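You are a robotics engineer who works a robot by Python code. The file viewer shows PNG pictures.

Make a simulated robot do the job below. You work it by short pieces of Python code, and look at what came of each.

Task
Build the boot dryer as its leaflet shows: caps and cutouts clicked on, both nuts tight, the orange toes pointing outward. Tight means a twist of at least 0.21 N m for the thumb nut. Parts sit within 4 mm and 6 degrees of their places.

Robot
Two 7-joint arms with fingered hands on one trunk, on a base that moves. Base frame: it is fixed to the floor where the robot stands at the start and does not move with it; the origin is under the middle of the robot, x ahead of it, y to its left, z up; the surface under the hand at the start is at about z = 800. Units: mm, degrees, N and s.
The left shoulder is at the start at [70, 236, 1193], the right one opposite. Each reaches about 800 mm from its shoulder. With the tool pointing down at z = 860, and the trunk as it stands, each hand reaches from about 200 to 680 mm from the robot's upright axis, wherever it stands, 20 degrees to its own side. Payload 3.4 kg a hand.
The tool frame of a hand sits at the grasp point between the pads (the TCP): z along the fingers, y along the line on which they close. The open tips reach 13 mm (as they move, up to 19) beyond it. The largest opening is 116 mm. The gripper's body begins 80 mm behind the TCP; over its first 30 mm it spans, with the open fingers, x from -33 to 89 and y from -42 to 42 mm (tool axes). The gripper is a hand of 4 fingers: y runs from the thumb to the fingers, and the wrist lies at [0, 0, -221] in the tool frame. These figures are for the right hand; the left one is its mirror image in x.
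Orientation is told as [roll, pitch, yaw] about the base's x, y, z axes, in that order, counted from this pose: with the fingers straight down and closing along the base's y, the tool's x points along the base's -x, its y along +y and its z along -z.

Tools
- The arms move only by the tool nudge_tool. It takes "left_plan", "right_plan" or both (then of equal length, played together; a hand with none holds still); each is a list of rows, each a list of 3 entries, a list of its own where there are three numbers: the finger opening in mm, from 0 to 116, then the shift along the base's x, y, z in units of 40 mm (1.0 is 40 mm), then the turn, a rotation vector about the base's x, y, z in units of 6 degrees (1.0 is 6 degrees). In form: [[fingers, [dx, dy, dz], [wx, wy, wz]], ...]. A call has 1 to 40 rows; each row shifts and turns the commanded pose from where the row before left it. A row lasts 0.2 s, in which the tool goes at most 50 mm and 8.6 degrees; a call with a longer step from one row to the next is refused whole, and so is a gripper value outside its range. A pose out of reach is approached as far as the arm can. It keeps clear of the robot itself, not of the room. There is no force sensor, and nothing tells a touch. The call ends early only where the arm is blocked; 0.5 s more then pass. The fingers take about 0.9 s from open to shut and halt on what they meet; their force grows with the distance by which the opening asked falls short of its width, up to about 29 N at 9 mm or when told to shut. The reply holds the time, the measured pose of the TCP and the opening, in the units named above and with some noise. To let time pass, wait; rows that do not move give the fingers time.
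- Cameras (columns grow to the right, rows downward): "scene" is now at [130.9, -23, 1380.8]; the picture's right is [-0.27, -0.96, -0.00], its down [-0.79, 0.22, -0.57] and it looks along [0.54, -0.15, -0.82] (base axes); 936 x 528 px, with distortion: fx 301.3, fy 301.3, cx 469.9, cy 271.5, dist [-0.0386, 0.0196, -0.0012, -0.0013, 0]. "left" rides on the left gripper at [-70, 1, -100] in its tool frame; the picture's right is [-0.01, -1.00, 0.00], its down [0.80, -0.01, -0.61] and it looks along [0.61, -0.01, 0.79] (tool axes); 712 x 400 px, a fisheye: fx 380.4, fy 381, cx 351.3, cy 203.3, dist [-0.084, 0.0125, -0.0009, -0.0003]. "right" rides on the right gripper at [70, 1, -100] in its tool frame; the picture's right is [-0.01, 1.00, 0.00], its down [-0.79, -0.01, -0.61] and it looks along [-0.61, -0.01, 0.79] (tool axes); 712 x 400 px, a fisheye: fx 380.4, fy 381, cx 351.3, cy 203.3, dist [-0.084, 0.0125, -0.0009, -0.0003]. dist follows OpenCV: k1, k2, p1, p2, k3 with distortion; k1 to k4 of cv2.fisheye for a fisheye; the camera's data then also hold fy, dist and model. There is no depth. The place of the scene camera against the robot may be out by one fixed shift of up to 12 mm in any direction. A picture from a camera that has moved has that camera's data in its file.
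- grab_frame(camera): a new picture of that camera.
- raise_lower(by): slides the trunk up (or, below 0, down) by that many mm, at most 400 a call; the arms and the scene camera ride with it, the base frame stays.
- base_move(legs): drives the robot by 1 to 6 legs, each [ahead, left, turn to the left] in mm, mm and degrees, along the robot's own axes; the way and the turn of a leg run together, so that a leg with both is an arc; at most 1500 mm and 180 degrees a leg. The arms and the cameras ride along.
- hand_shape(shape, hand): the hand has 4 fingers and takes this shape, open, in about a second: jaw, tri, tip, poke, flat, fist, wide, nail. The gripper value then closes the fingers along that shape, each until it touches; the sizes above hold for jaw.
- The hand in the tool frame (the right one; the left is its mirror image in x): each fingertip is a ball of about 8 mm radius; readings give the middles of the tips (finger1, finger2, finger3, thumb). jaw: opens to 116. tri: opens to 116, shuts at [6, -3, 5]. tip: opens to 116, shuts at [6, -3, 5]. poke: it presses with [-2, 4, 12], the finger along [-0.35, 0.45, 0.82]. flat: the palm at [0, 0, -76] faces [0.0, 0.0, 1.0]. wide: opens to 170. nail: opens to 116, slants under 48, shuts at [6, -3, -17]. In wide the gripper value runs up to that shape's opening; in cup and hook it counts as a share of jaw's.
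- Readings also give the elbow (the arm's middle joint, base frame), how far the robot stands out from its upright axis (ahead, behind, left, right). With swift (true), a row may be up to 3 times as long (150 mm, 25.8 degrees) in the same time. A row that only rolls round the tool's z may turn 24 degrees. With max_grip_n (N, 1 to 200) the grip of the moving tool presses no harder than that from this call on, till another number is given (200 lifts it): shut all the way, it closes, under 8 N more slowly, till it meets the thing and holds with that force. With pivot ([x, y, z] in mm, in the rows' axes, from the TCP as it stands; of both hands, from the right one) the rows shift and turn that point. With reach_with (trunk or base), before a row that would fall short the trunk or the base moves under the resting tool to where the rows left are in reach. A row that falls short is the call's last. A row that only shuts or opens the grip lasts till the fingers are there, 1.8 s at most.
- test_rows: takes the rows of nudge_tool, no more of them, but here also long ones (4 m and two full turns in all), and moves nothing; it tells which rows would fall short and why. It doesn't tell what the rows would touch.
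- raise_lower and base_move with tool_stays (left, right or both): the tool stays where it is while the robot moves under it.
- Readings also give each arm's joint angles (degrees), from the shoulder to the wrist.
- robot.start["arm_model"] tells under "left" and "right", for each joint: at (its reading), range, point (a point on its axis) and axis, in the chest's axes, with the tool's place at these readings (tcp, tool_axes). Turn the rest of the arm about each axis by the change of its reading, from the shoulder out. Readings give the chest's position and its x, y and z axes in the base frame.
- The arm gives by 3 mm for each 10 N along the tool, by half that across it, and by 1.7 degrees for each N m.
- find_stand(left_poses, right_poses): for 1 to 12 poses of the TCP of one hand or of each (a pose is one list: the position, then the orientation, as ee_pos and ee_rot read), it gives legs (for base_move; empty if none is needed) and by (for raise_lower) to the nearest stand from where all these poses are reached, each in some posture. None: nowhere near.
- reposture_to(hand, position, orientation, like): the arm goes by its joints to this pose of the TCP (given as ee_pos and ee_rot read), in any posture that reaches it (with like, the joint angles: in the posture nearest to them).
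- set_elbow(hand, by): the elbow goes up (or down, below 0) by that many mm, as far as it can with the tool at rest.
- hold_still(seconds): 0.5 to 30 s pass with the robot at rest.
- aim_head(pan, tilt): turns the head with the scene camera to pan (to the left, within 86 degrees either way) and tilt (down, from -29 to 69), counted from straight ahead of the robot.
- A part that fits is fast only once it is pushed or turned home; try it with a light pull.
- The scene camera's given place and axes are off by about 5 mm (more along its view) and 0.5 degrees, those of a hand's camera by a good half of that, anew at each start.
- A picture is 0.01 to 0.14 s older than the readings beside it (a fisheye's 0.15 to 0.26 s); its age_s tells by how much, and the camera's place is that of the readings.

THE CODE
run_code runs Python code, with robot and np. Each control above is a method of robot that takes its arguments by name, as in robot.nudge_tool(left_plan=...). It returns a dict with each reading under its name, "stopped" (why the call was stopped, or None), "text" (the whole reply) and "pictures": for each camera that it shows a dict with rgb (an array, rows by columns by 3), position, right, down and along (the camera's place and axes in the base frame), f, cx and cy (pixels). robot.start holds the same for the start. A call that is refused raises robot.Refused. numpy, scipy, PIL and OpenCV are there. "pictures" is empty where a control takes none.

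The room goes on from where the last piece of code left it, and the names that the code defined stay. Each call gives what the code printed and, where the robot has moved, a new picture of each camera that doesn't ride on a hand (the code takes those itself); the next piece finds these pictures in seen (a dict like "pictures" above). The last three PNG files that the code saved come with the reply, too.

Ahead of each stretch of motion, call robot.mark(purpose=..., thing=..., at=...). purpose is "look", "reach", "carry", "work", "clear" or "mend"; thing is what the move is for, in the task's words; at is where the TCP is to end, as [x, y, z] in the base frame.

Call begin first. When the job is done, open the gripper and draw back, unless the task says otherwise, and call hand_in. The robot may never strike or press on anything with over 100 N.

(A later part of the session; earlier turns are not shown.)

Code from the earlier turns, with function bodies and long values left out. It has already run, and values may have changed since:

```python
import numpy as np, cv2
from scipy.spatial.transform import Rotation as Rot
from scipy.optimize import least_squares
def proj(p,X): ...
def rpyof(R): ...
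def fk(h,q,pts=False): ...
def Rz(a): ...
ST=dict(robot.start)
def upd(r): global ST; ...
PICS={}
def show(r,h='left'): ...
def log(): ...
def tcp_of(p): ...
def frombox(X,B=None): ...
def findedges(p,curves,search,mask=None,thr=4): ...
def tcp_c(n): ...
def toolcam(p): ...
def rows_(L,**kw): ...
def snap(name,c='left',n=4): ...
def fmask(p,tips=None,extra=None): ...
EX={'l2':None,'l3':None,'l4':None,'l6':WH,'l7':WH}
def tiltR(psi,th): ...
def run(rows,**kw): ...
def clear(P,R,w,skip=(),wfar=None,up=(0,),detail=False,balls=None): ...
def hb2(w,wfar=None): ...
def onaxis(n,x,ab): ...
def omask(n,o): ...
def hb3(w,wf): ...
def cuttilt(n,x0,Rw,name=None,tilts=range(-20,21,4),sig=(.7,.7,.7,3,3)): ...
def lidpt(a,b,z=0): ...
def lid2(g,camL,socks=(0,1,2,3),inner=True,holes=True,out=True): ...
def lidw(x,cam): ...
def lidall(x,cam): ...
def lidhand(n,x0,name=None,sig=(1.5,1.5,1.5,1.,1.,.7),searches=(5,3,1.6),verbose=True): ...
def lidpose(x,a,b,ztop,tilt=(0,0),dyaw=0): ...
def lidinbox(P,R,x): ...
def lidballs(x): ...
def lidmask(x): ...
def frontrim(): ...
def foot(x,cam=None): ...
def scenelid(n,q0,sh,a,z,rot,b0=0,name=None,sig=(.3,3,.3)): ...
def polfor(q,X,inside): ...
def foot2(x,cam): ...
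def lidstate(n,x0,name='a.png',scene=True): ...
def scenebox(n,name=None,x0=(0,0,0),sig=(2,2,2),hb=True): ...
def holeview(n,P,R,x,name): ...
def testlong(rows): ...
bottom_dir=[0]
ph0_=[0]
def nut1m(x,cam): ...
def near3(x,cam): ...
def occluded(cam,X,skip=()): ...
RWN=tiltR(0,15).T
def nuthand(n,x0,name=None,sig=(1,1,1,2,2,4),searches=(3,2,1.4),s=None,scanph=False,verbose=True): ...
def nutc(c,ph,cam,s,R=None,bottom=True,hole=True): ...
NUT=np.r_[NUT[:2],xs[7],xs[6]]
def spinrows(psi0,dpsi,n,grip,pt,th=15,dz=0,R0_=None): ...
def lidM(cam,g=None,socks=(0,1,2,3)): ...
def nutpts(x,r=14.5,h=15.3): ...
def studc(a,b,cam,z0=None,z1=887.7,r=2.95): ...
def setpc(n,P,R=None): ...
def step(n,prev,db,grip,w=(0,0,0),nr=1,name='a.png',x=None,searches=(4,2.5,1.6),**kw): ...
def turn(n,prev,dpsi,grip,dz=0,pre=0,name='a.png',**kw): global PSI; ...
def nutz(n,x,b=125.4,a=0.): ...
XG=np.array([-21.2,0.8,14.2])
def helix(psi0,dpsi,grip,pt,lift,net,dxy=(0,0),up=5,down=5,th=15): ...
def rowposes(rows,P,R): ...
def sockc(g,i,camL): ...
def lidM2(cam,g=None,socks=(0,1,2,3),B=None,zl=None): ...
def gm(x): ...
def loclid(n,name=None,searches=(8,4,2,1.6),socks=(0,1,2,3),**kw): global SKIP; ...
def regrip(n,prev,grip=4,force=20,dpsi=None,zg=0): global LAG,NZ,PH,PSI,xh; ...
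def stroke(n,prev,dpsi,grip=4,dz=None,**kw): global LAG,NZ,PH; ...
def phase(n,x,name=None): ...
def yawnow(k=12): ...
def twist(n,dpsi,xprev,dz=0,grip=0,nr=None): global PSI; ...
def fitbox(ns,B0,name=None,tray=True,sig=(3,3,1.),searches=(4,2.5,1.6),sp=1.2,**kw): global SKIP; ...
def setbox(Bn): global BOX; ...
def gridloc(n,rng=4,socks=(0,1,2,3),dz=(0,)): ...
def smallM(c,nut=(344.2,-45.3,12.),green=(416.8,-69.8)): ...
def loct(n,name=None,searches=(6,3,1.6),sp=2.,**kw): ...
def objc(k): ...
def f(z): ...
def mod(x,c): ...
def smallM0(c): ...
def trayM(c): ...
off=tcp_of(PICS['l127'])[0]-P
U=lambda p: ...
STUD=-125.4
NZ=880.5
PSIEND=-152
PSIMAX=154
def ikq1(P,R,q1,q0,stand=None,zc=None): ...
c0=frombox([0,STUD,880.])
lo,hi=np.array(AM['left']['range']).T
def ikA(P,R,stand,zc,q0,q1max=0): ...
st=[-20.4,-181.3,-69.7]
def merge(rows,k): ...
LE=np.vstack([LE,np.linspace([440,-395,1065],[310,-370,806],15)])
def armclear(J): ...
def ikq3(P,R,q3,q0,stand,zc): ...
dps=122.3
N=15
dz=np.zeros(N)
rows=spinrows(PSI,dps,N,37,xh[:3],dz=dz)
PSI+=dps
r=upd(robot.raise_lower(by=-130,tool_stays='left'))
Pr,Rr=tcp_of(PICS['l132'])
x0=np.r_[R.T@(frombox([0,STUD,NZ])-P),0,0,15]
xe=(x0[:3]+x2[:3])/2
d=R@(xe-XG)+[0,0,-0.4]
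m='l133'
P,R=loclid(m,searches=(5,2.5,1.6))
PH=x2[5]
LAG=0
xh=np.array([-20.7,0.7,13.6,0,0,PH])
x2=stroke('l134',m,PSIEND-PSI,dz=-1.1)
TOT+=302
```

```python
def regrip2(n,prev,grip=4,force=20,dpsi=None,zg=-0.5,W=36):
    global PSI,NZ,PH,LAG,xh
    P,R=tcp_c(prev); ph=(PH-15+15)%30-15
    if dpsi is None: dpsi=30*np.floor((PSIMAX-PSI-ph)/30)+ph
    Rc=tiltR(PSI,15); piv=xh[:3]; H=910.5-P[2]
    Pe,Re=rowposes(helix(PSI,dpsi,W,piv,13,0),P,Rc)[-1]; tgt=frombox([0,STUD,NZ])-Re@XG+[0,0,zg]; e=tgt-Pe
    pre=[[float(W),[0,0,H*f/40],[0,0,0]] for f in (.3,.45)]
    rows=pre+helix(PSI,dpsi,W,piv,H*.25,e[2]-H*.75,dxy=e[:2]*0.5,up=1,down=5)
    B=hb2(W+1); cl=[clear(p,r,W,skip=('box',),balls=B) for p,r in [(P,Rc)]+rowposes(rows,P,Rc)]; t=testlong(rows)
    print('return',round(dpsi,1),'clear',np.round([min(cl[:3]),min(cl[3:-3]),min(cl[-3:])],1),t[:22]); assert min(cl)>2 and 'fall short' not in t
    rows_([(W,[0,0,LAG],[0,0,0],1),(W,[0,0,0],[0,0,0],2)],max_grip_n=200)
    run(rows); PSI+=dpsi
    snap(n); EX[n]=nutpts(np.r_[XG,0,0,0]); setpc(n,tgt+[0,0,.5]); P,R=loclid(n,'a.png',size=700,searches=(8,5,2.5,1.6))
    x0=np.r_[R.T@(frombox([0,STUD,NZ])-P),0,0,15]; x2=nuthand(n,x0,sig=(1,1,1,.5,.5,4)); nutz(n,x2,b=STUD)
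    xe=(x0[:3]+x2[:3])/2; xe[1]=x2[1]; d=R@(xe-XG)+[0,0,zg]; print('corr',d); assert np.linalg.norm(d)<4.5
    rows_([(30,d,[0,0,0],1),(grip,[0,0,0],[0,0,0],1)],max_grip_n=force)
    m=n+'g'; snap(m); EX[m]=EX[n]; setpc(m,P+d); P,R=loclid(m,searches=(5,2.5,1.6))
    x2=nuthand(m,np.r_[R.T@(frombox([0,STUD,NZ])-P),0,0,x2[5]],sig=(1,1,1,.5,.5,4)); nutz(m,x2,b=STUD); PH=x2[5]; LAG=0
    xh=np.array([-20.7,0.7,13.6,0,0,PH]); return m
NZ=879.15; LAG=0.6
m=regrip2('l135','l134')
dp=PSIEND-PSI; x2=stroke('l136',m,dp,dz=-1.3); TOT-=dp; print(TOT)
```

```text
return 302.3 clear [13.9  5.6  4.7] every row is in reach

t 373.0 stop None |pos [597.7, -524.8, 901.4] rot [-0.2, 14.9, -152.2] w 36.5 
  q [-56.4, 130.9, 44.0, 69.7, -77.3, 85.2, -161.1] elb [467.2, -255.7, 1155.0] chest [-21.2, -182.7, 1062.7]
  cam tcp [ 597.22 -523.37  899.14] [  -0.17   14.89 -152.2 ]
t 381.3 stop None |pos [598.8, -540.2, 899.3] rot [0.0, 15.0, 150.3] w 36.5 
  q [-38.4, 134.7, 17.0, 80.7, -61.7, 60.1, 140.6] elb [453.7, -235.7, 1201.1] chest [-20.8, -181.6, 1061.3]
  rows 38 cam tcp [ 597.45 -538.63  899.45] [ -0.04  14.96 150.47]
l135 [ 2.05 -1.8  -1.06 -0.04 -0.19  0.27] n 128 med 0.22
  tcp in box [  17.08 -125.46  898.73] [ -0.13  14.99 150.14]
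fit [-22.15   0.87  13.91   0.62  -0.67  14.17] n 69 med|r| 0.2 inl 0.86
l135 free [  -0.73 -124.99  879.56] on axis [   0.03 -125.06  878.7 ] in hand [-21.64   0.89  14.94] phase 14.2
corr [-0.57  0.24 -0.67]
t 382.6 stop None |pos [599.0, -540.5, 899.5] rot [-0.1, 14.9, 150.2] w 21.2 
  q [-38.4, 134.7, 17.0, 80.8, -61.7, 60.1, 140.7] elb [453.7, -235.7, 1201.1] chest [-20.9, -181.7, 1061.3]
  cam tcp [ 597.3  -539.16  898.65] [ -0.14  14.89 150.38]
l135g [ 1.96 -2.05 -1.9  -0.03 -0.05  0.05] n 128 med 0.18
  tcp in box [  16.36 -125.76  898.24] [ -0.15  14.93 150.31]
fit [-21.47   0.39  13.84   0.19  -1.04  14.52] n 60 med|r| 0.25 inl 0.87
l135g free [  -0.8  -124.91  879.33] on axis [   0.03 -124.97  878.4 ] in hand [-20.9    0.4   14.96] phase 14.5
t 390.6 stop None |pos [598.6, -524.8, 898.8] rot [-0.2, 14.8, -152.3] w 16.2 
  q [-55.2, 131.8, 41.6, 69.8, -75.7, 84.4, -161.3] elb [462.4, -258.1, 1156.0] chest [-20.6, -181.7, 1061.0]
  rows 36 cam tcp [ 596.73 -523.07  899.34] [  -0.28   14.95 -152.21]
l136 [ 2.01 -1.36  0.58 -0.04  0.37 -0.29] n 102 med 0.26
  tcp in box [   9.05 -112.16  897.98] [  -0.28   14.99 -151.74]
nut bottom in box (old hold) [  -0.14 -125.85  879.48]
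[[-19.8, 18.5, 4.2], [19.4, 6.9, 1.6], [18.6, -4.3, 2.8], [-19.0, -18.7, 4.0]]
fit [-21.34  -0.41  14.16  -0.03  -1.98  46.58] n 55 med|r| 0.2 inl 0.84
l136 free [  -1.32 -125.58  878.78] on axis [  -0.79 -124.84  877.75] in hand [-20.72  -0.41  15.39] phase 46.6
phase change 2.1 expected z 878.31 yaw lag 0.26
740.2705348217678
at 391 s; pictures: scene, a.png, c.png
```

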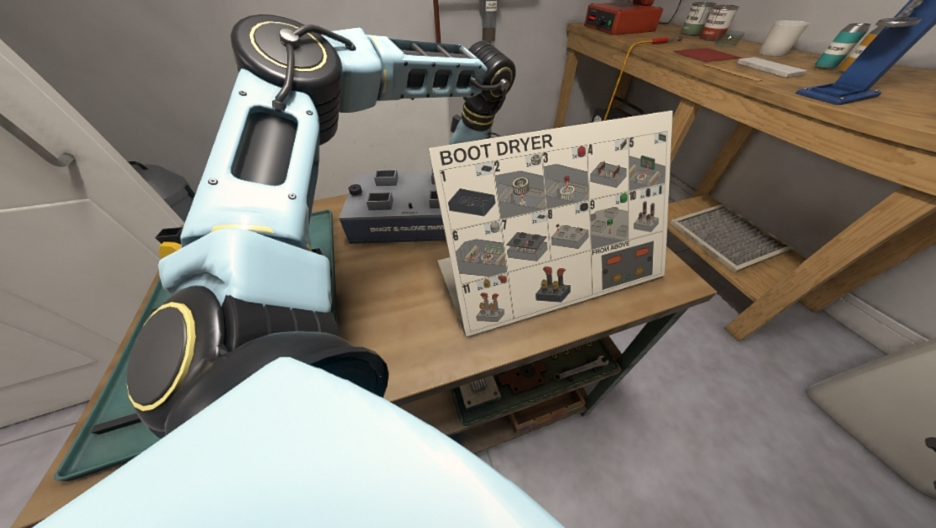

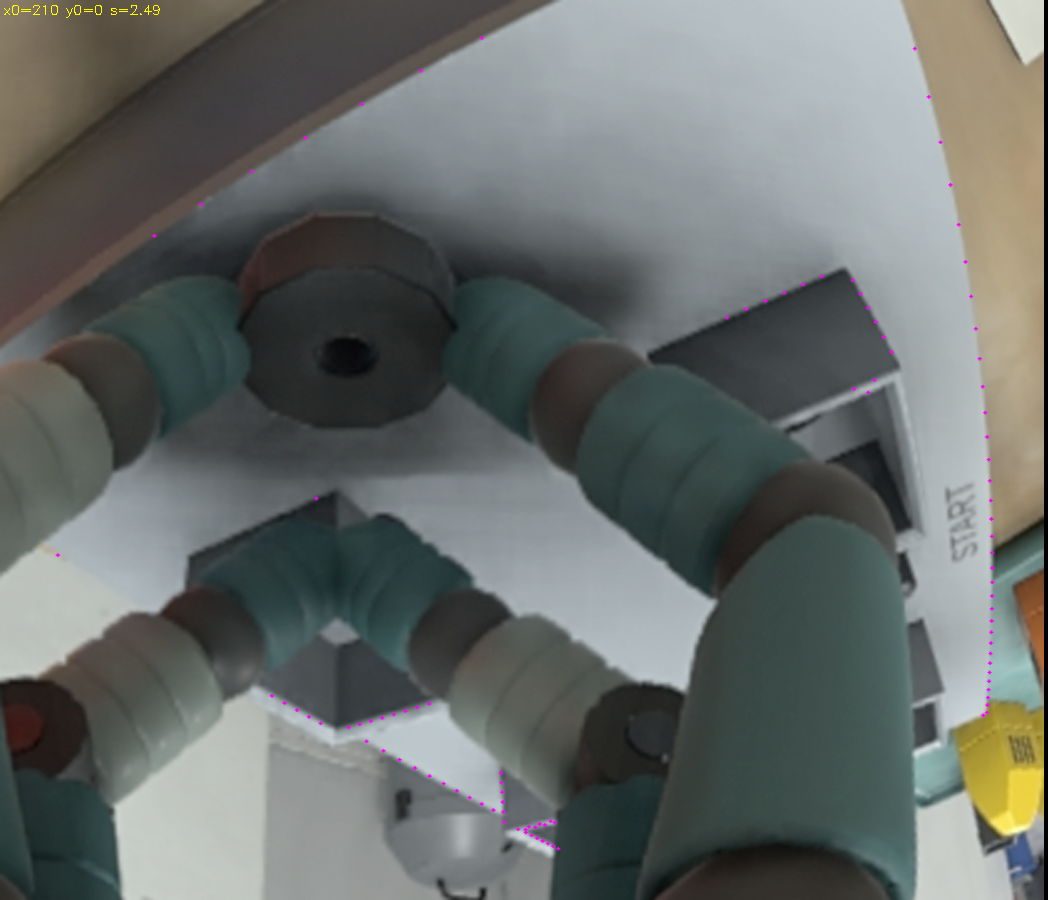

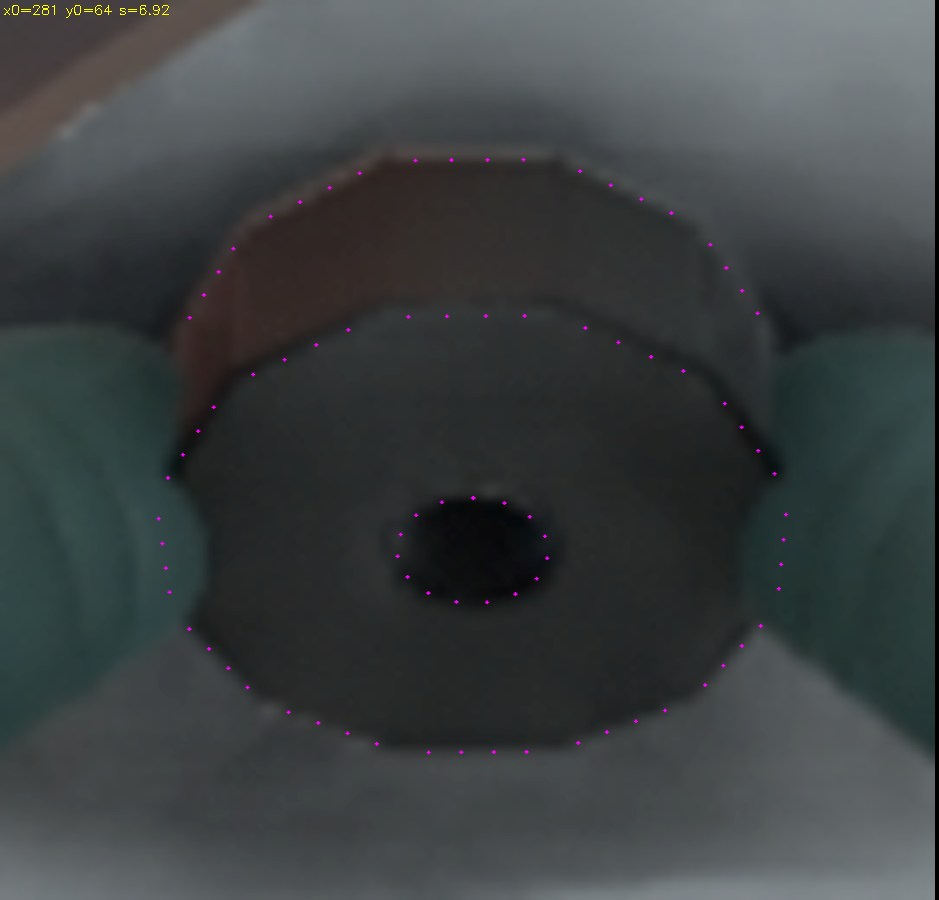

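```python
PH%=30; NZ=878.25; LAG=0.3
m=regrip2('l137','l136',zg=-1.1)
dp=PSIEND-PSI; x2=stroke('l138',m,dp,dz=-1.6); TOT-=dp; print(TOT)
```

```text
return 301.6 clear [14.9  5.8  4.9] every row is in reach

t 392.1 stop None |pos [597.4, -525.1, 900.6] rot [-0.1, 14.9, -152.1] w 36.7 
  q [-55.1, 131.8, 41.7, 69.7, -75.6, 84.4, -161.4] elb [462.5, -258.3, 1155.6] chest [-20.8, -181.8, 1061.0]
  cam tcp [ 596.86 -523.47  900.22] [  -0.26   14.81 -152.19]
t 400.3 stop None |pos [598.7, -540.9, 898.9] rot [0.0, 15.0, 149.7] w 36.7 
  q [-38.1, 135.3, 15.9, 81.0, -60.6, 59.2, 139.6] elb [451.2, -232.5, 1204.7] chest [-20.9, -181.7, 1061.4]
  rows 38 cam tcp [ 596.7  -539.4   897.64] [  0.05  14.95 149.75]
l137 [ 2.23 -1.74 -1.82  0.02 -0.28  0.32] n 128 med 0.23
  tcp in box [  16.12 -126.41  897.33] [ -0.04  14.92 149.31]
fit [-21.27   0.03  13.39   0.43  -1.06  15.11] n 71 med|r| 0.26 inl 0.83
l137 free [  -0.93 -124.92  878.91] on axis [   0.04 -125.01  877.83] in hand [-20.62   0.03  14.69] phase 15.1
corr [ 0.57  0.56 -0.67]
t 402.0 stop None |pos [598.2, -538.7, 896.7] rot [0.0, 15.0, 149.6] w 17.7 
  q [-38.1, 135.2, 15.8, 81.1, -60.6, 59.1, 139.5] elb [449.2, -234.6, 1198.2] chest [-20.5, -181.4, 1061.3]
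  cam tcp [ 597.87 -537.96  896.3 ] [  0.05  14.92 149.64]
l137g [ 1.41 -1.96 -2.39 -0.02 -0.02  0.18] n 125 med 0.21
  tcp in box [  16.   -124.85  896.23] [ -0.08  14.93 149.48]
fit [-20.49   1.52  12.86   0.09  -0.23  15.06] n 57 med|r| 0.22 inl 0.88
l137g free [  -0.54 -124.95  878.52] on axis [   0.04 -125.01  877.87] in hand [-20.08   1.53  13.64] phase 15.1
t 409.9 stop None |pos [597.5, -524.4, 897.0] rot [-0.5, 14.9, -152.6] w 17.1 
  q [-55.6, 131.6, 41.8, 69.9, -75.8, 84.2, -161.6] elb [465.9, -259.2, 1156.8] chest [-20.9, -181.4, 1061.7]
  rows 36 cam tcp [ 596.85 -522.73  897.66] [  -0.58   14.83 -152.58]
l138 [ 2.91 -1.74  0.69  0.05  0.11 -0.15] n 105 med 0.15
  tcp in box [   8.57 -111.79  895.81] [  -0.53   14.78 -152.39]
nut bottom in box (old hold) [  -0.86 -125.39  877.37]
[[-19.2, 18.5, 4.0], [19.6, 4.4, 1.1], [19.9, -5.9, 1.3], [-18.9, -18.1, 5.4]]
fit [-20.54   0.52  13.39   0.14  -1.33  47.08] n 52 med|r| 0.2 inl 0.9
l138 free [  -0.94 -125.2   877.61] on axis [  -0.7  -124.88  877.17] in hand [-20.26   0.52  13.93] phase 47.1
phase change 2.0 expected z 877.41 yaw lag -0.39
1041.8541906787434
at 410 s; pictures: scene, a.png, c.png
```

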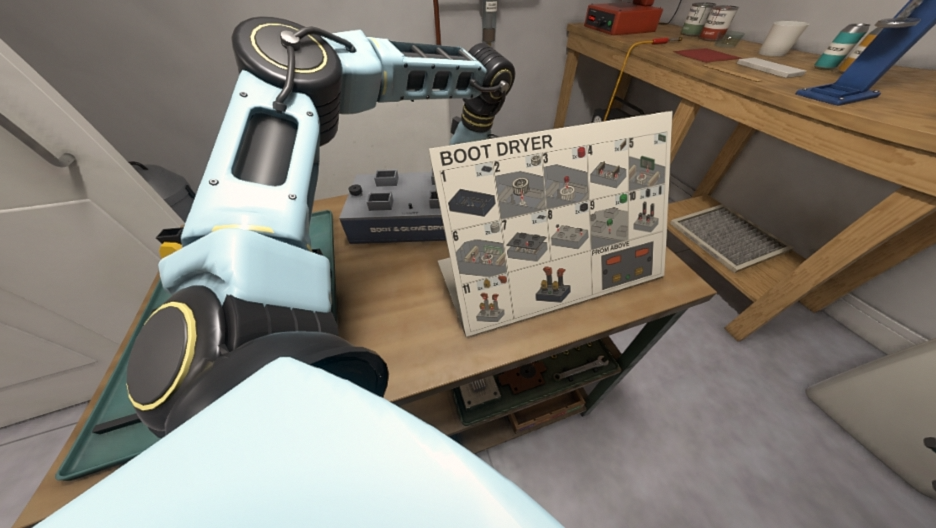

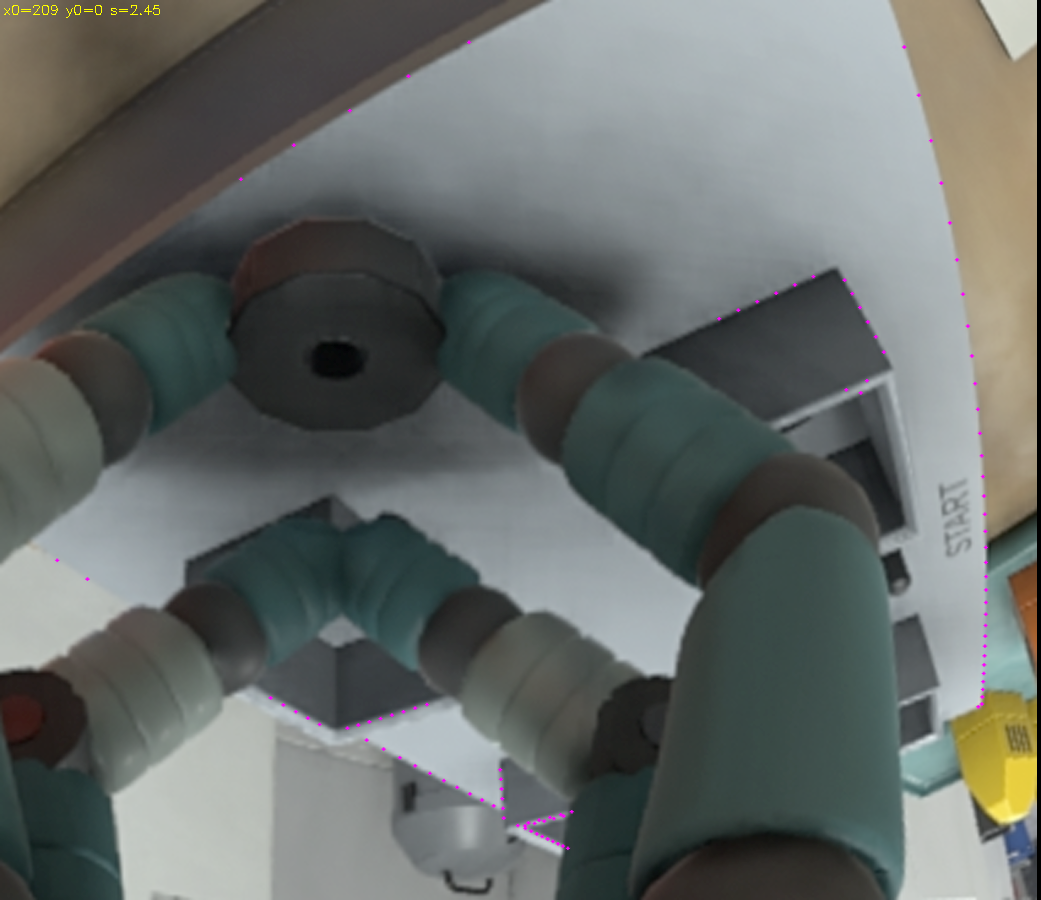

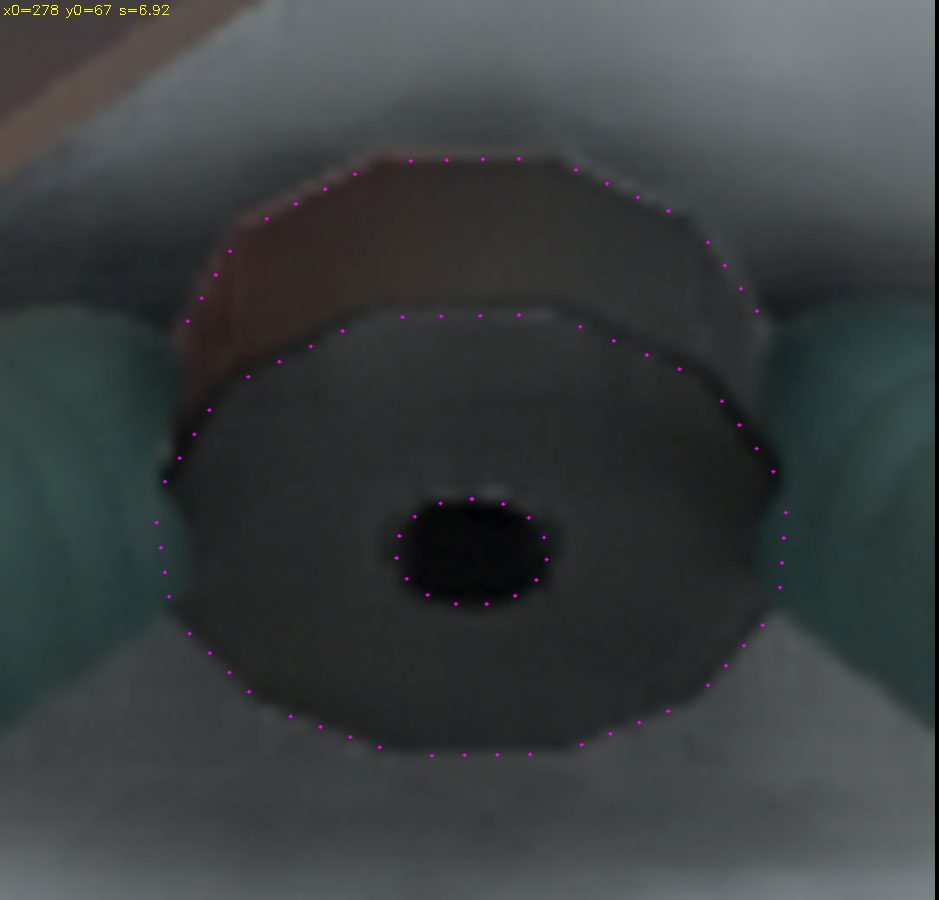

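```python
PH%=30; NZ=877.35; LAG=0.6
m=regrip2('l139','l138',zg=-0.9,force=12); print(ST['left_fingertips'])
x2=stroke('l140',m,-190,dz=-0.9); TOT+=190; print(TOT)
```

```text
return 302.1 clear [14.4  5.7  4.2] every row is in reach

t 411.4 stop None |pos [598.2, -524.8, 898.3] rot [-0.2, 15.1, -152.2] w 36.2 
  q [-55.5, 131.8, 41.7, 69.7, -75.9, 84.1, -161.2] elb [463.6, -260.6, 1154.9] chest [-20.8, -181.8, 1061.7]
  cam tcp [ 597.61 -522.04  897.94] [  -0.27   15.07 -152.21]
t 419.6 stop None |pos [599.6, -539.5, 896.6] rot [-0.1, 14.9, 150.0] w 36.3 
  q [-38.8, 134.7, 16.8, 80.6, -61.4, 59.8, 140.1] elb [451.1, -234.1, 1198.6] chest [-20.8, -181.7, 1061.7]
  rows 38 cam tcp [ 598.29 -538.2   896.72] [ -0.12  14.93 150.09]
l139 [ 1.58 -1.53 -1.72  0.04 -0.39  0.34] n 127 med 0.29
  tcp in box [  17.14 -125.55  896.49] [ -0.15  14.89 149.56]
fit [-22.05   0.85  13.22   0.18  -0.84  14.74] n 71 med|r| 0.18 inl 0.86
l139 free [  -0.77 -124.87  878.04] on axis [   0.04 -124.94  877.11] in hand [-21.5    0.86  14.33] phase 14.7
corr [-0.6   0.29 -0.52]
t 421.1 stop None |pos [597.1, -540.7, 897.7] rot [-0.1, 14.9, 150.0] w 22.6 
  q [-38.6, 134.8, 16.8, 80.9, -61.5, 59.8, 140.2] elb [453.1, -237.4, 1200.8] chest [-20.8, -181.6, 1061.7]
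  cam tcp [ 598.23 -538.54  897.14] [ -0.1   14.82 149.96]
l139g [ 1.13 -2.67 -2.76 -0.04 -0.03  0.15] n 125 med 0.19
  tcp in box [  15.85 -125.49  896.79] [ -0.2   14.86 149.82]
fit [-21.03   0.83  13.97   0.07  -0.52  14.73] n 72 med|r| 0.32 inl 0.81
l139g free [  -0.9  -124.95  877.89] on axis [   0.03 -125.03  876.84] in hand [-20.39   0.84  15.22] phase 14.7
[[-18.8, 23.3, 5.3], [18.4, 13.0, 5.1], [18.8, -12.1, 5.1], [-19.4, -23.3, 4.8]]
t 426.6 stop None |pos [569.5, -521.7, 896.9] rot [-0.3, 15.1, -40.2] w 18.5 
  q [-65.5, 137.9, 43.1, 44.9, -50.2, 96.9, -67.4] elb [455.5, -297.8, 1130.6] chest [-20.9, -182.6, 1062.9]
  rows 23 cam tcp [ 569.82 -521.56  896.99] [ -0.09  15.04 -40.16]
l140 [-2.64  0.72  2.12  0.11  0.15 -0.  ] n 158 med 0.2
  tcp in box [ -14.77 -121.08  896.09] [ -0.18  14.93 -40.06]
nut bottom in box (old hold) [   1.37 -124.55  877.61]
[[-18.5, 19.2, 4.2], [19.3, 6.5, 1.9], [19.1, -5.5, 2.5], [-19.0, -18.9, 3.4]]
fit [-19.61  -0.22  15.57   0.13  -0.61  34.3 ] n 56 med|r| 0.52 inl 0.64
l140 free [  -0.37 -125.06  875.99] on axis [   0.06 -125.17  876.49] in hand [-19.91  -0.22  14.98] phase 34.3
phase change -10.4 expected z 876.82 yaw lag -0.15
1231.8541906787434
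at 427 s; pictures: scene, a.png, c.png
```

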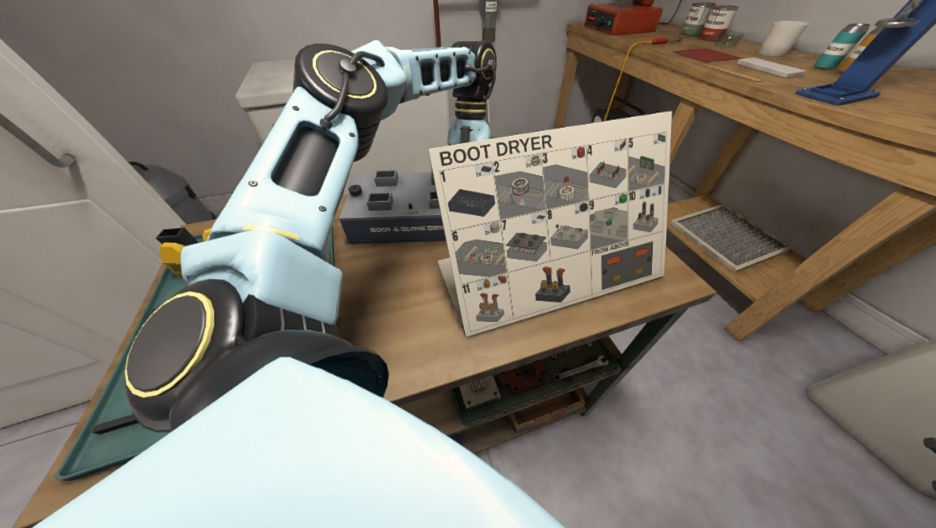

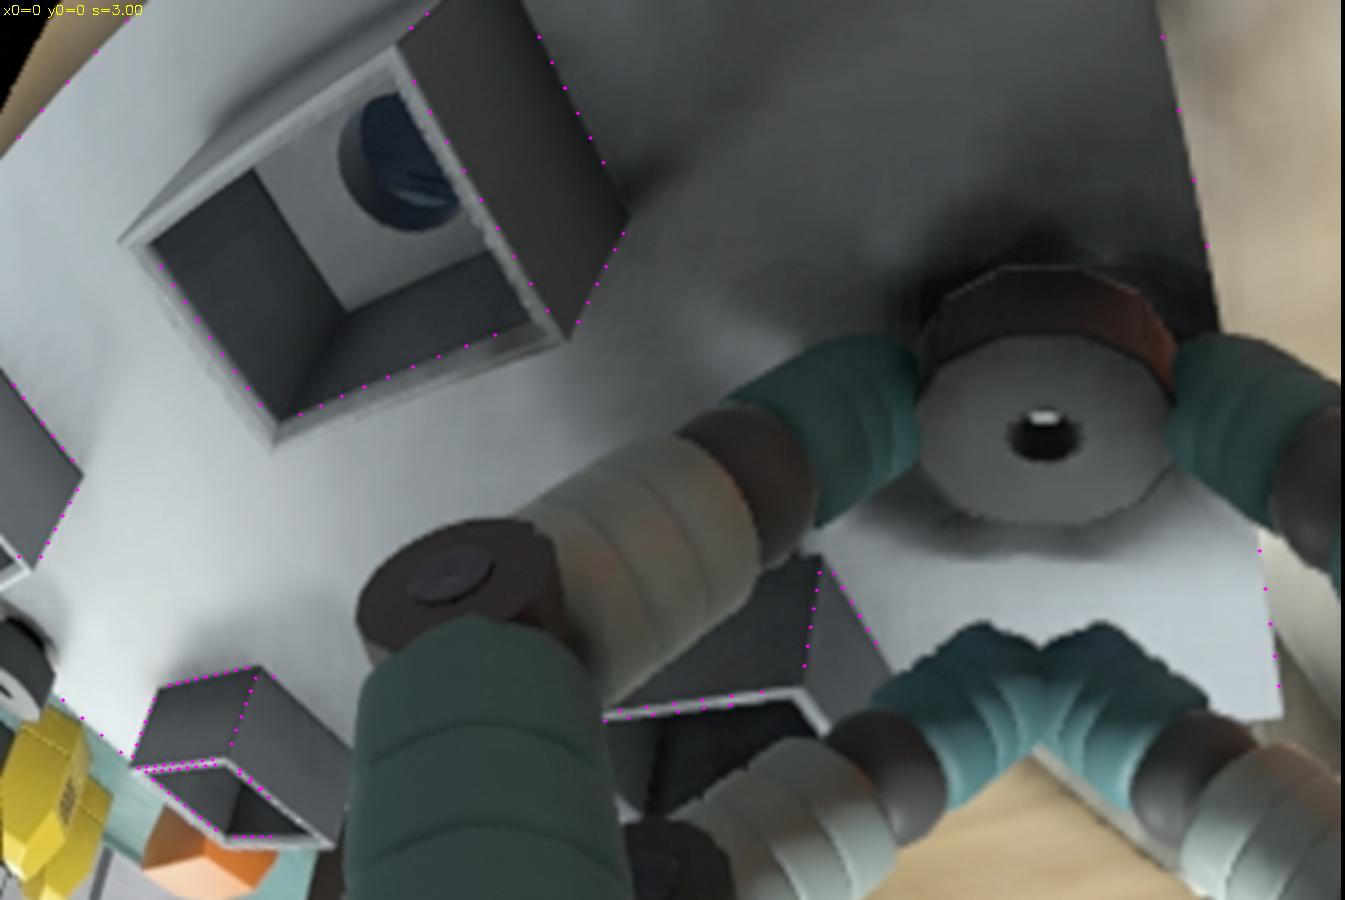

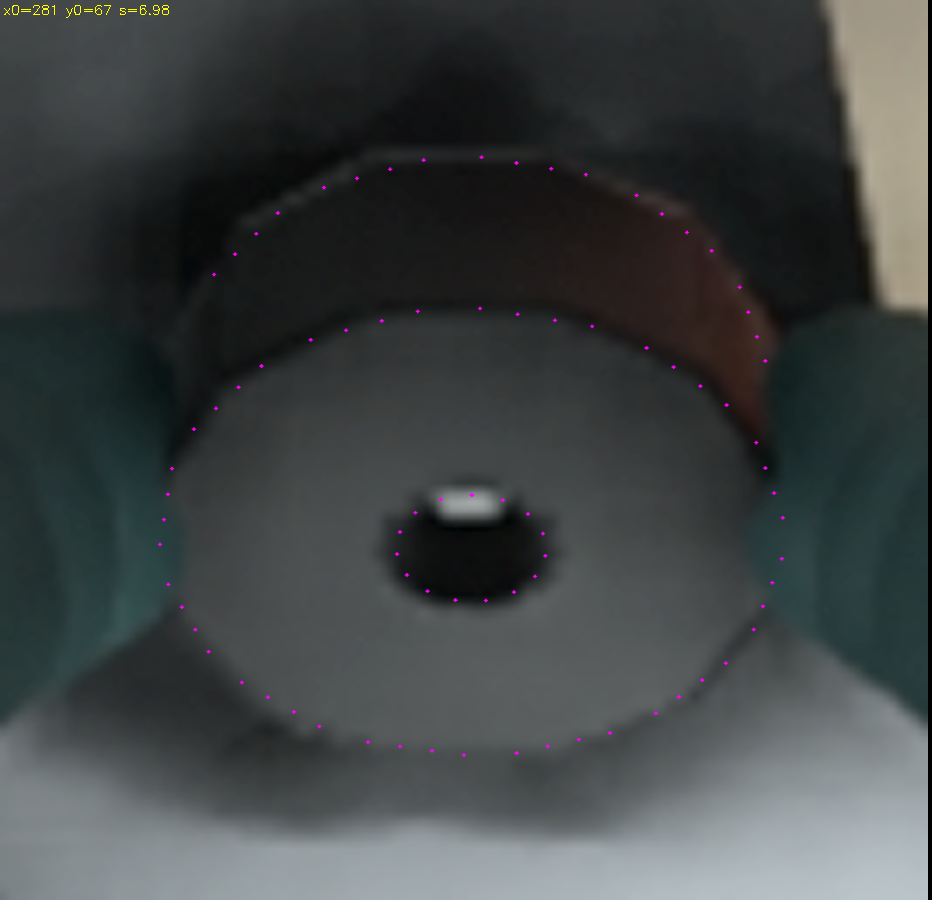

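```python
def phase(n,x,name=None):
    best=None; q=toolcam(PICS[n]); m=cv2.erode(fmask(PICS[n]),np.ones((13,13),np.uint8))
    for ph in np.arange(0,30,3.75):
        x0=np.array(x,float); x0[5]=ph; x2=nuthand(n,x0,sig=(1,1,1,.5,.5,3),verbose=False)
        bottom_dir[0]=0; ph0_[0]=x2[5]; C=nutc(x2[:3],x2[5],q['position'],NUT,R=RWN@Rot.from_rotvec([x2[3],x2[4],0],degrees=True).as_matrix(),hole=False)
        E=findedges(q,C,1.6,m); r=np.array([abs((proj(q,C[e[0]][e[1]])[0]-e[2])@e[3]) for e in E]); sc=np.mean(np.exp(-.5*(r/.35)**2)) if len(r)>20 else 0
        if best is None or sc>best[0]: best=(sc,x2)
    x2=nuthand(n,best[1],name,sig=(.3,.3,.3,.3,.3,1),searches=(1.4,),verbose=False); x2[5]%=30; return x2
x3=phase('l140',x2); print(x3); print(phase('l104',x2),phase('l116',[-22,.7,11.7,0,0,13]))
def twist2(n,prev,dpsi,xprev,dz=0,grip=4,nr=None,**kw):
    global PSI,TOT
    P0,R0=tcp_c(prev); rows=spinrows(PSI,dpsi,nr or int(np.ceil(abs(dpsi)/8.4)),grip,xh[:3])
    for r in rows: r[1][2]+=dz/40/len(rows)
    t=robot.test_rows(left_plan=rows)['text']; assert 'fall short' not in t,t
    run(rows,**kw); PSI+=dpsi; TOT-=dpsi; snap(n); EX[n]=nutpts(xprev); y=rpyof(tcp_of(PICS[n])[1]); x3=phase(n,xprev,'c.png')
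    setpc(n,P0+R0@xh[:3]-Rz(dpsi)@R0@xh[:3]); P,R=loclid(n,'a.png',searches=(6,4,2,1.5),size=700); nutz(n,x3,b=STUD)
    print(ST['left_fingertips'],'yaw lag',round((y[2]-PSI+180)%360-180,2),'x',x3,'slip',round((x3[5]-xprev[5]+3)%30-3,1),'of',-dpsi,'total',TOT); return x3
x4=twist2('l141','l140',-56,x3,dz=-0.5)
```

```text
[-19.27  -0.08  16.29   0.37  -0.81  16.16]
[-19.45   1.46  15.38  -0.04  -1.31  17.76] [-22.07   0.67  11.7   -0.8   -0.01  14.55]
t 428.7 stop None |pos [584.4, -514.7, 896.8] rot [-0.3, 15.2, -96.4] w 18.2 
  q [-63.4, 137.8, 44.2, 53.0, -64.3, 95.3, -115.9] elb [453.8, -292.4, 1140.0] chest [-19.8, -182.0, 1062.2]
  rows 7 cam tcp [ 583.88 -514.09  897.25] [ -0.31  15.26 -96.26]
l141 [ 0.85  0.03  1.71  0.11  0.08 -0.04] n 159 med 0.2
  tcp in box [  -5.37 -110.19  896.06] [ -0.32  15.15 -96.17]
l141 free [  -0.12 -125.17  876.87] on axis [  -0.03 -125.41  877.16] in hand [-20.51   0.03  14.03] phase 17.3
[[-18.5, 19.2, 4.2], [19.3, 6.5, 1.9], [19.1, -5.5, 2.5], [-19.0, -18.9, 3.4]] yaw lag -0.34 x [-20.34   0.04  14.37   0.81  -0.8   17.29] slip 1.1 of 56 total 1287.8541906787434
at 429 s; pictures: scene, c.png, a.png
```

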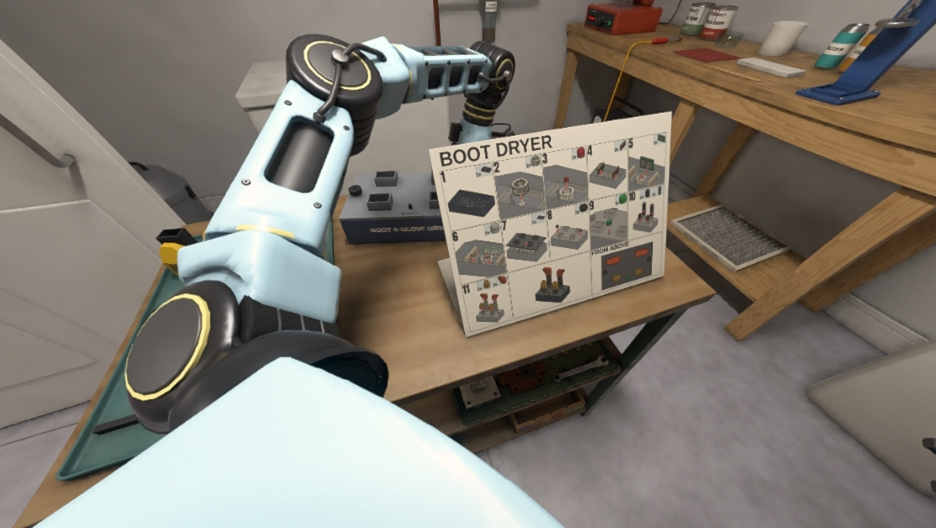

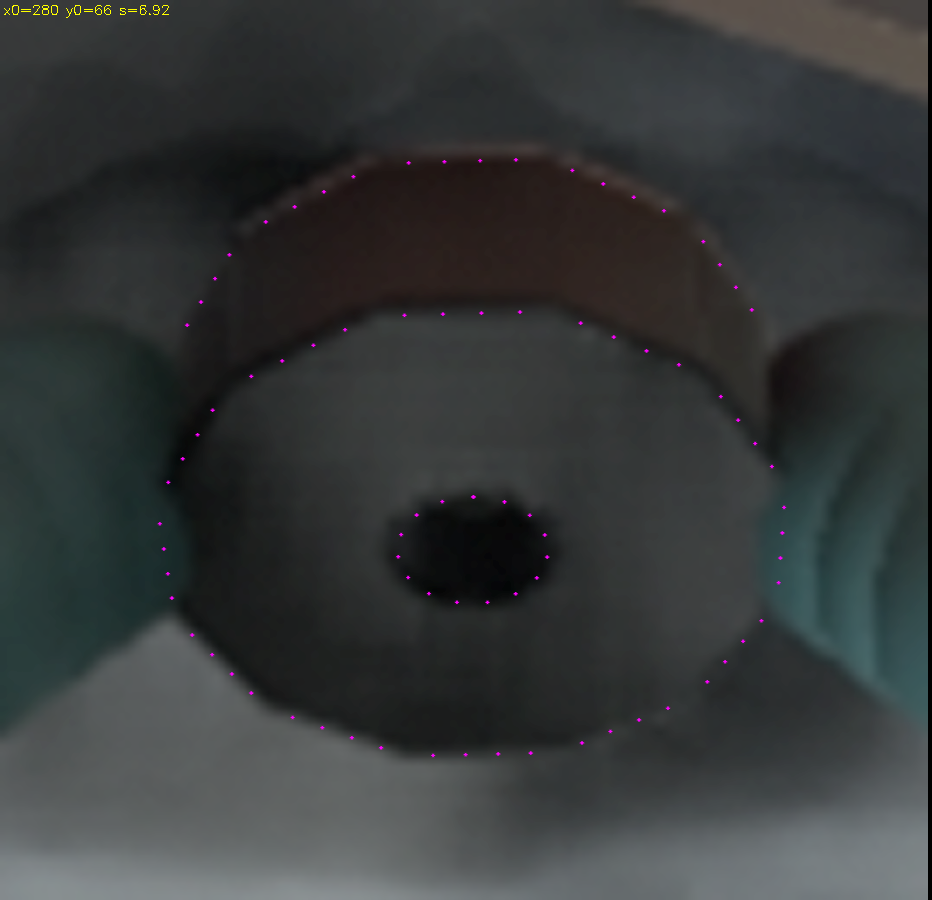

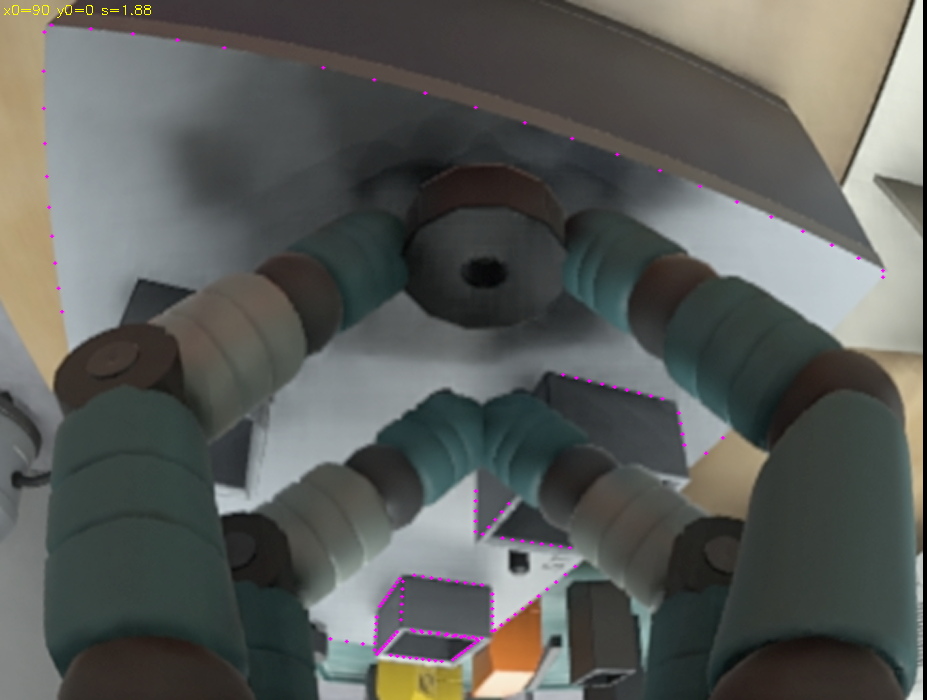

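```python
x5=twist2('l142','l141',-51,x4,dz=-0.3)
```

```text
t 430.8 stop None |pos [596.0, -522.9, 896.0] rot [-0.2, 14.8, -147.0] w 18.2 
  q [-56.5, 132.0, 42.4, 68.7, -75.4, 85.3, -156.7] elb [463.7, -259.6, 1154.2] chest [-19.8, -181.9, 1062.2]
  rows 7 cam tcp [ 597.21 -521.32  896.85] [  -0.28   14.77 -146.92]
l142 [ 2.57 -1.55 -0.57 -0.04  0.03 -0.02] n 104 med 0.18
  tcp in box [   8.22 -111.56  896.04] [  -0.28   14.81 -146.89]
l142 free [  -0.62 -125.57  877.25] on axis [  -0.38 -125.17  876.73] in hand [-20.5   -0.23  14.56] phase 17.8
[[-18.5, 19.2, 4.2], [19.3, 6.5, 1.9], [19.1, -5.5, 2.5], [-19.0, -18.9, 3.4]] yaw lag -0.0 x [-20.81  -0.23  13.94   0.74  -1.26  17.77] slip 0.5 of 51 total 1338.8541906787434
at 431 s; pictures: scene, c.png, a.png
```

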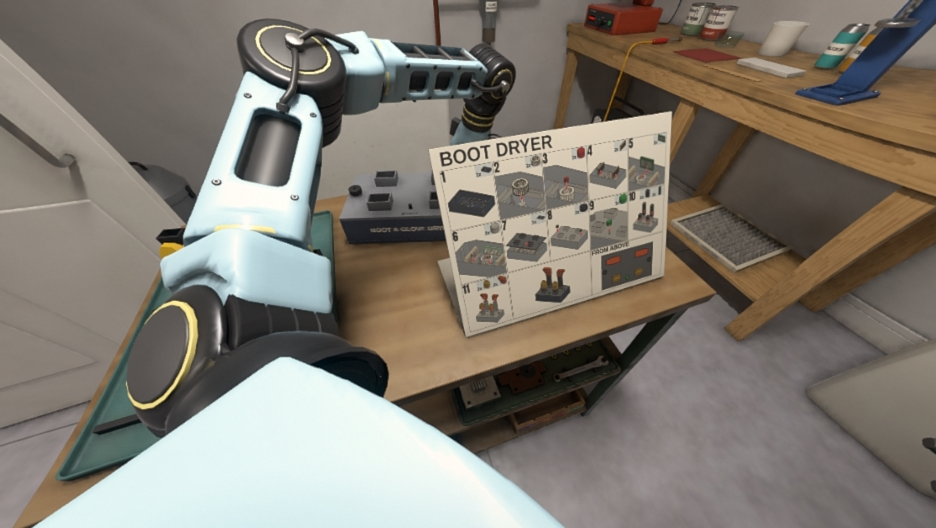

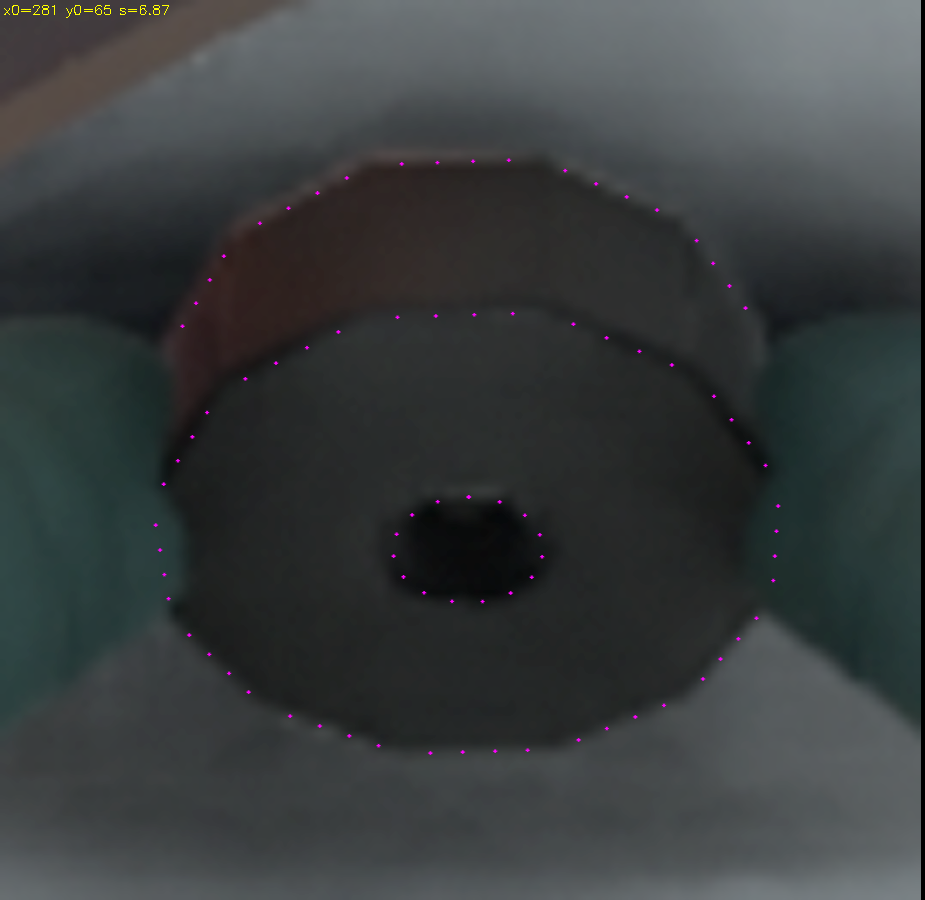

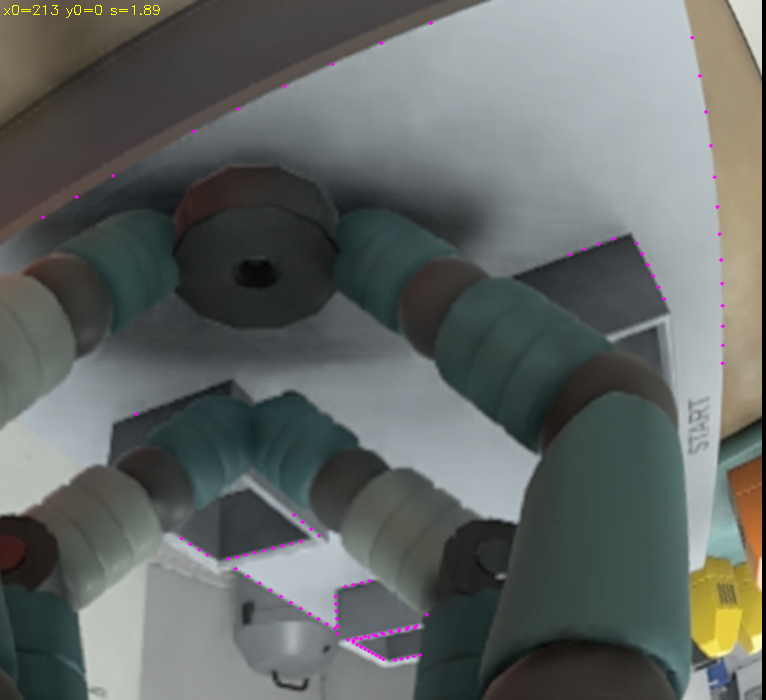

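```python
PH=x5[5]; NZ=876.6; LAG=0.5
m=regrip2('l143','l142',zg=-1.0,force=12,dpsi=299.); print(ST['left_fingertips'])
xg=phase(m,np.r_[XG,0,0,PH]); print(xg)
x6=twist2('l144',m,-160,xg,dz=-0.9)
```

```text
return 299.0 clear [13.2  5.9  3. ] every row is in reach

t 432.2 stop None |pos [596.3, -522.4, 896.2] rot [-0.2, 14.7, -146.9] w 34.8 
  q [-56.4, 131.9, 42.4, 68.7, -75.4, 85.3, -156.7] elb [462.7, -261.9, 1153.2] chest [-19.7, -181.8, 1062.2]
  cam tcp [ 597.5  -520.92  897.05] [  -0.25   14.71 -146.84]
t 440.4 stop None |pos [598.9, -538.9, 896.6] rot [0.0, 15.0, 152.2] w 34.8 
  q [-38.3, 135.6, 15.7, 81.1, -61.0, 59.2, 142.6] elb [450.7, -235.7, 1203.5] chest [-20.7, -181.7, 1060.7]
  rows 38 cam tcp [ 597.67 -537.95  896.79] [  0.01  15.17 152.19]
l143 [ 1.68 -2.46 -1.33  0.05 -0.26  0.31] n 139 med 0.24
  tcp in box [  16.17 -125.31  895.55] [ -0.08  15.11 151.77]
fit [-21.41   0.41  13.03   0.09  -1.65  18.65] n 69 med|r| 0.15 inl 0.83
l143 free [  -1.1  -124.91  877.39] on axis [   0.02 -124.98  876.14] in hand [-20.65   0.42  14.53] phase 18.7
corr [ 0.23  0.32 -0.32]
t 441.9 stop None |pos [599.1, -538.4, 896.6] rot [0.0, 15.0, 152.2] w 20.5 
  q [-38.2, 135.6, 15.6, 81.1, -61.0, 59.2, 142.5] elb [450.7, -235.7, 1203.5] chest [-20.7, -181.7, 1060.7]
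  cam tcp [ 598.39 -536.93  896.99] [ -0.01  15.17 152.19]
l143g [ 0.79 -2.93 -1.51  0.02 -0.1   0.12] n 136 med 0.19
  tcp in box [  16.   -124.63  895.56] [ -0.05  15.15 152.02]
fit [-21.12   1.02  13.52   0.31  -1.17  19.18] n 64 med|r| 0.27 inl 0.78
l143g free [  -0.88 -124.96  876.98] on axis [   0.02 -125.01  875.98] in hand [-20.51   1.04  14.73] phase 19.2
[[-19.5, 22.3, 4.9], [19.1, 11.1, 5.0], [19.3, -11.4, 5.0], [-17.7, -21.9, 4.5]]
[-21.19   1.03  13.43   0.4   -1.27  18.92]
t 446.6 stop None |pos [566.5, -530.9, 896.1] rot [-0.3, 14.9, -8.0] w 17.5 
  q [-62.4, 133.3, 42.0, 50.5, -45.8, 90.7, -35.3] elb [462.7, -276.4, 1136.2] chest [-21.8, -181.7, 1061.8]
  rows 20 cam tcp [ 565.47 -529.64  896.61] [-0.3  15.06 -7.93]
l144 [-2.84 -1.39  1.61 -0.08  0.04 -0.13] n 60 med 0.2
  tcp in box [ -15.23 -130.51  894.65] [-0.22 15.14 -7.8 ]
l144 free [  -0.18 -125.42  875.81] on axis [  -0.01 -125.37  876.01] in hand [-20.37   0.29  13.8 ] phase 22.4
[[-19.9, 19.8, 4.3], [19.5, 5.8, 2.3], [19.3, -4.9, 3.3], [-18.2, -18.3, 4.2]] yaw lag -0.02 x [-20.25   0.29  14.04  -0.3   -1.37  22.4 ] slip 3.5 of 160 total 1498.8541906787434
at 447 s; pictures: scene, c.png, a.png
```

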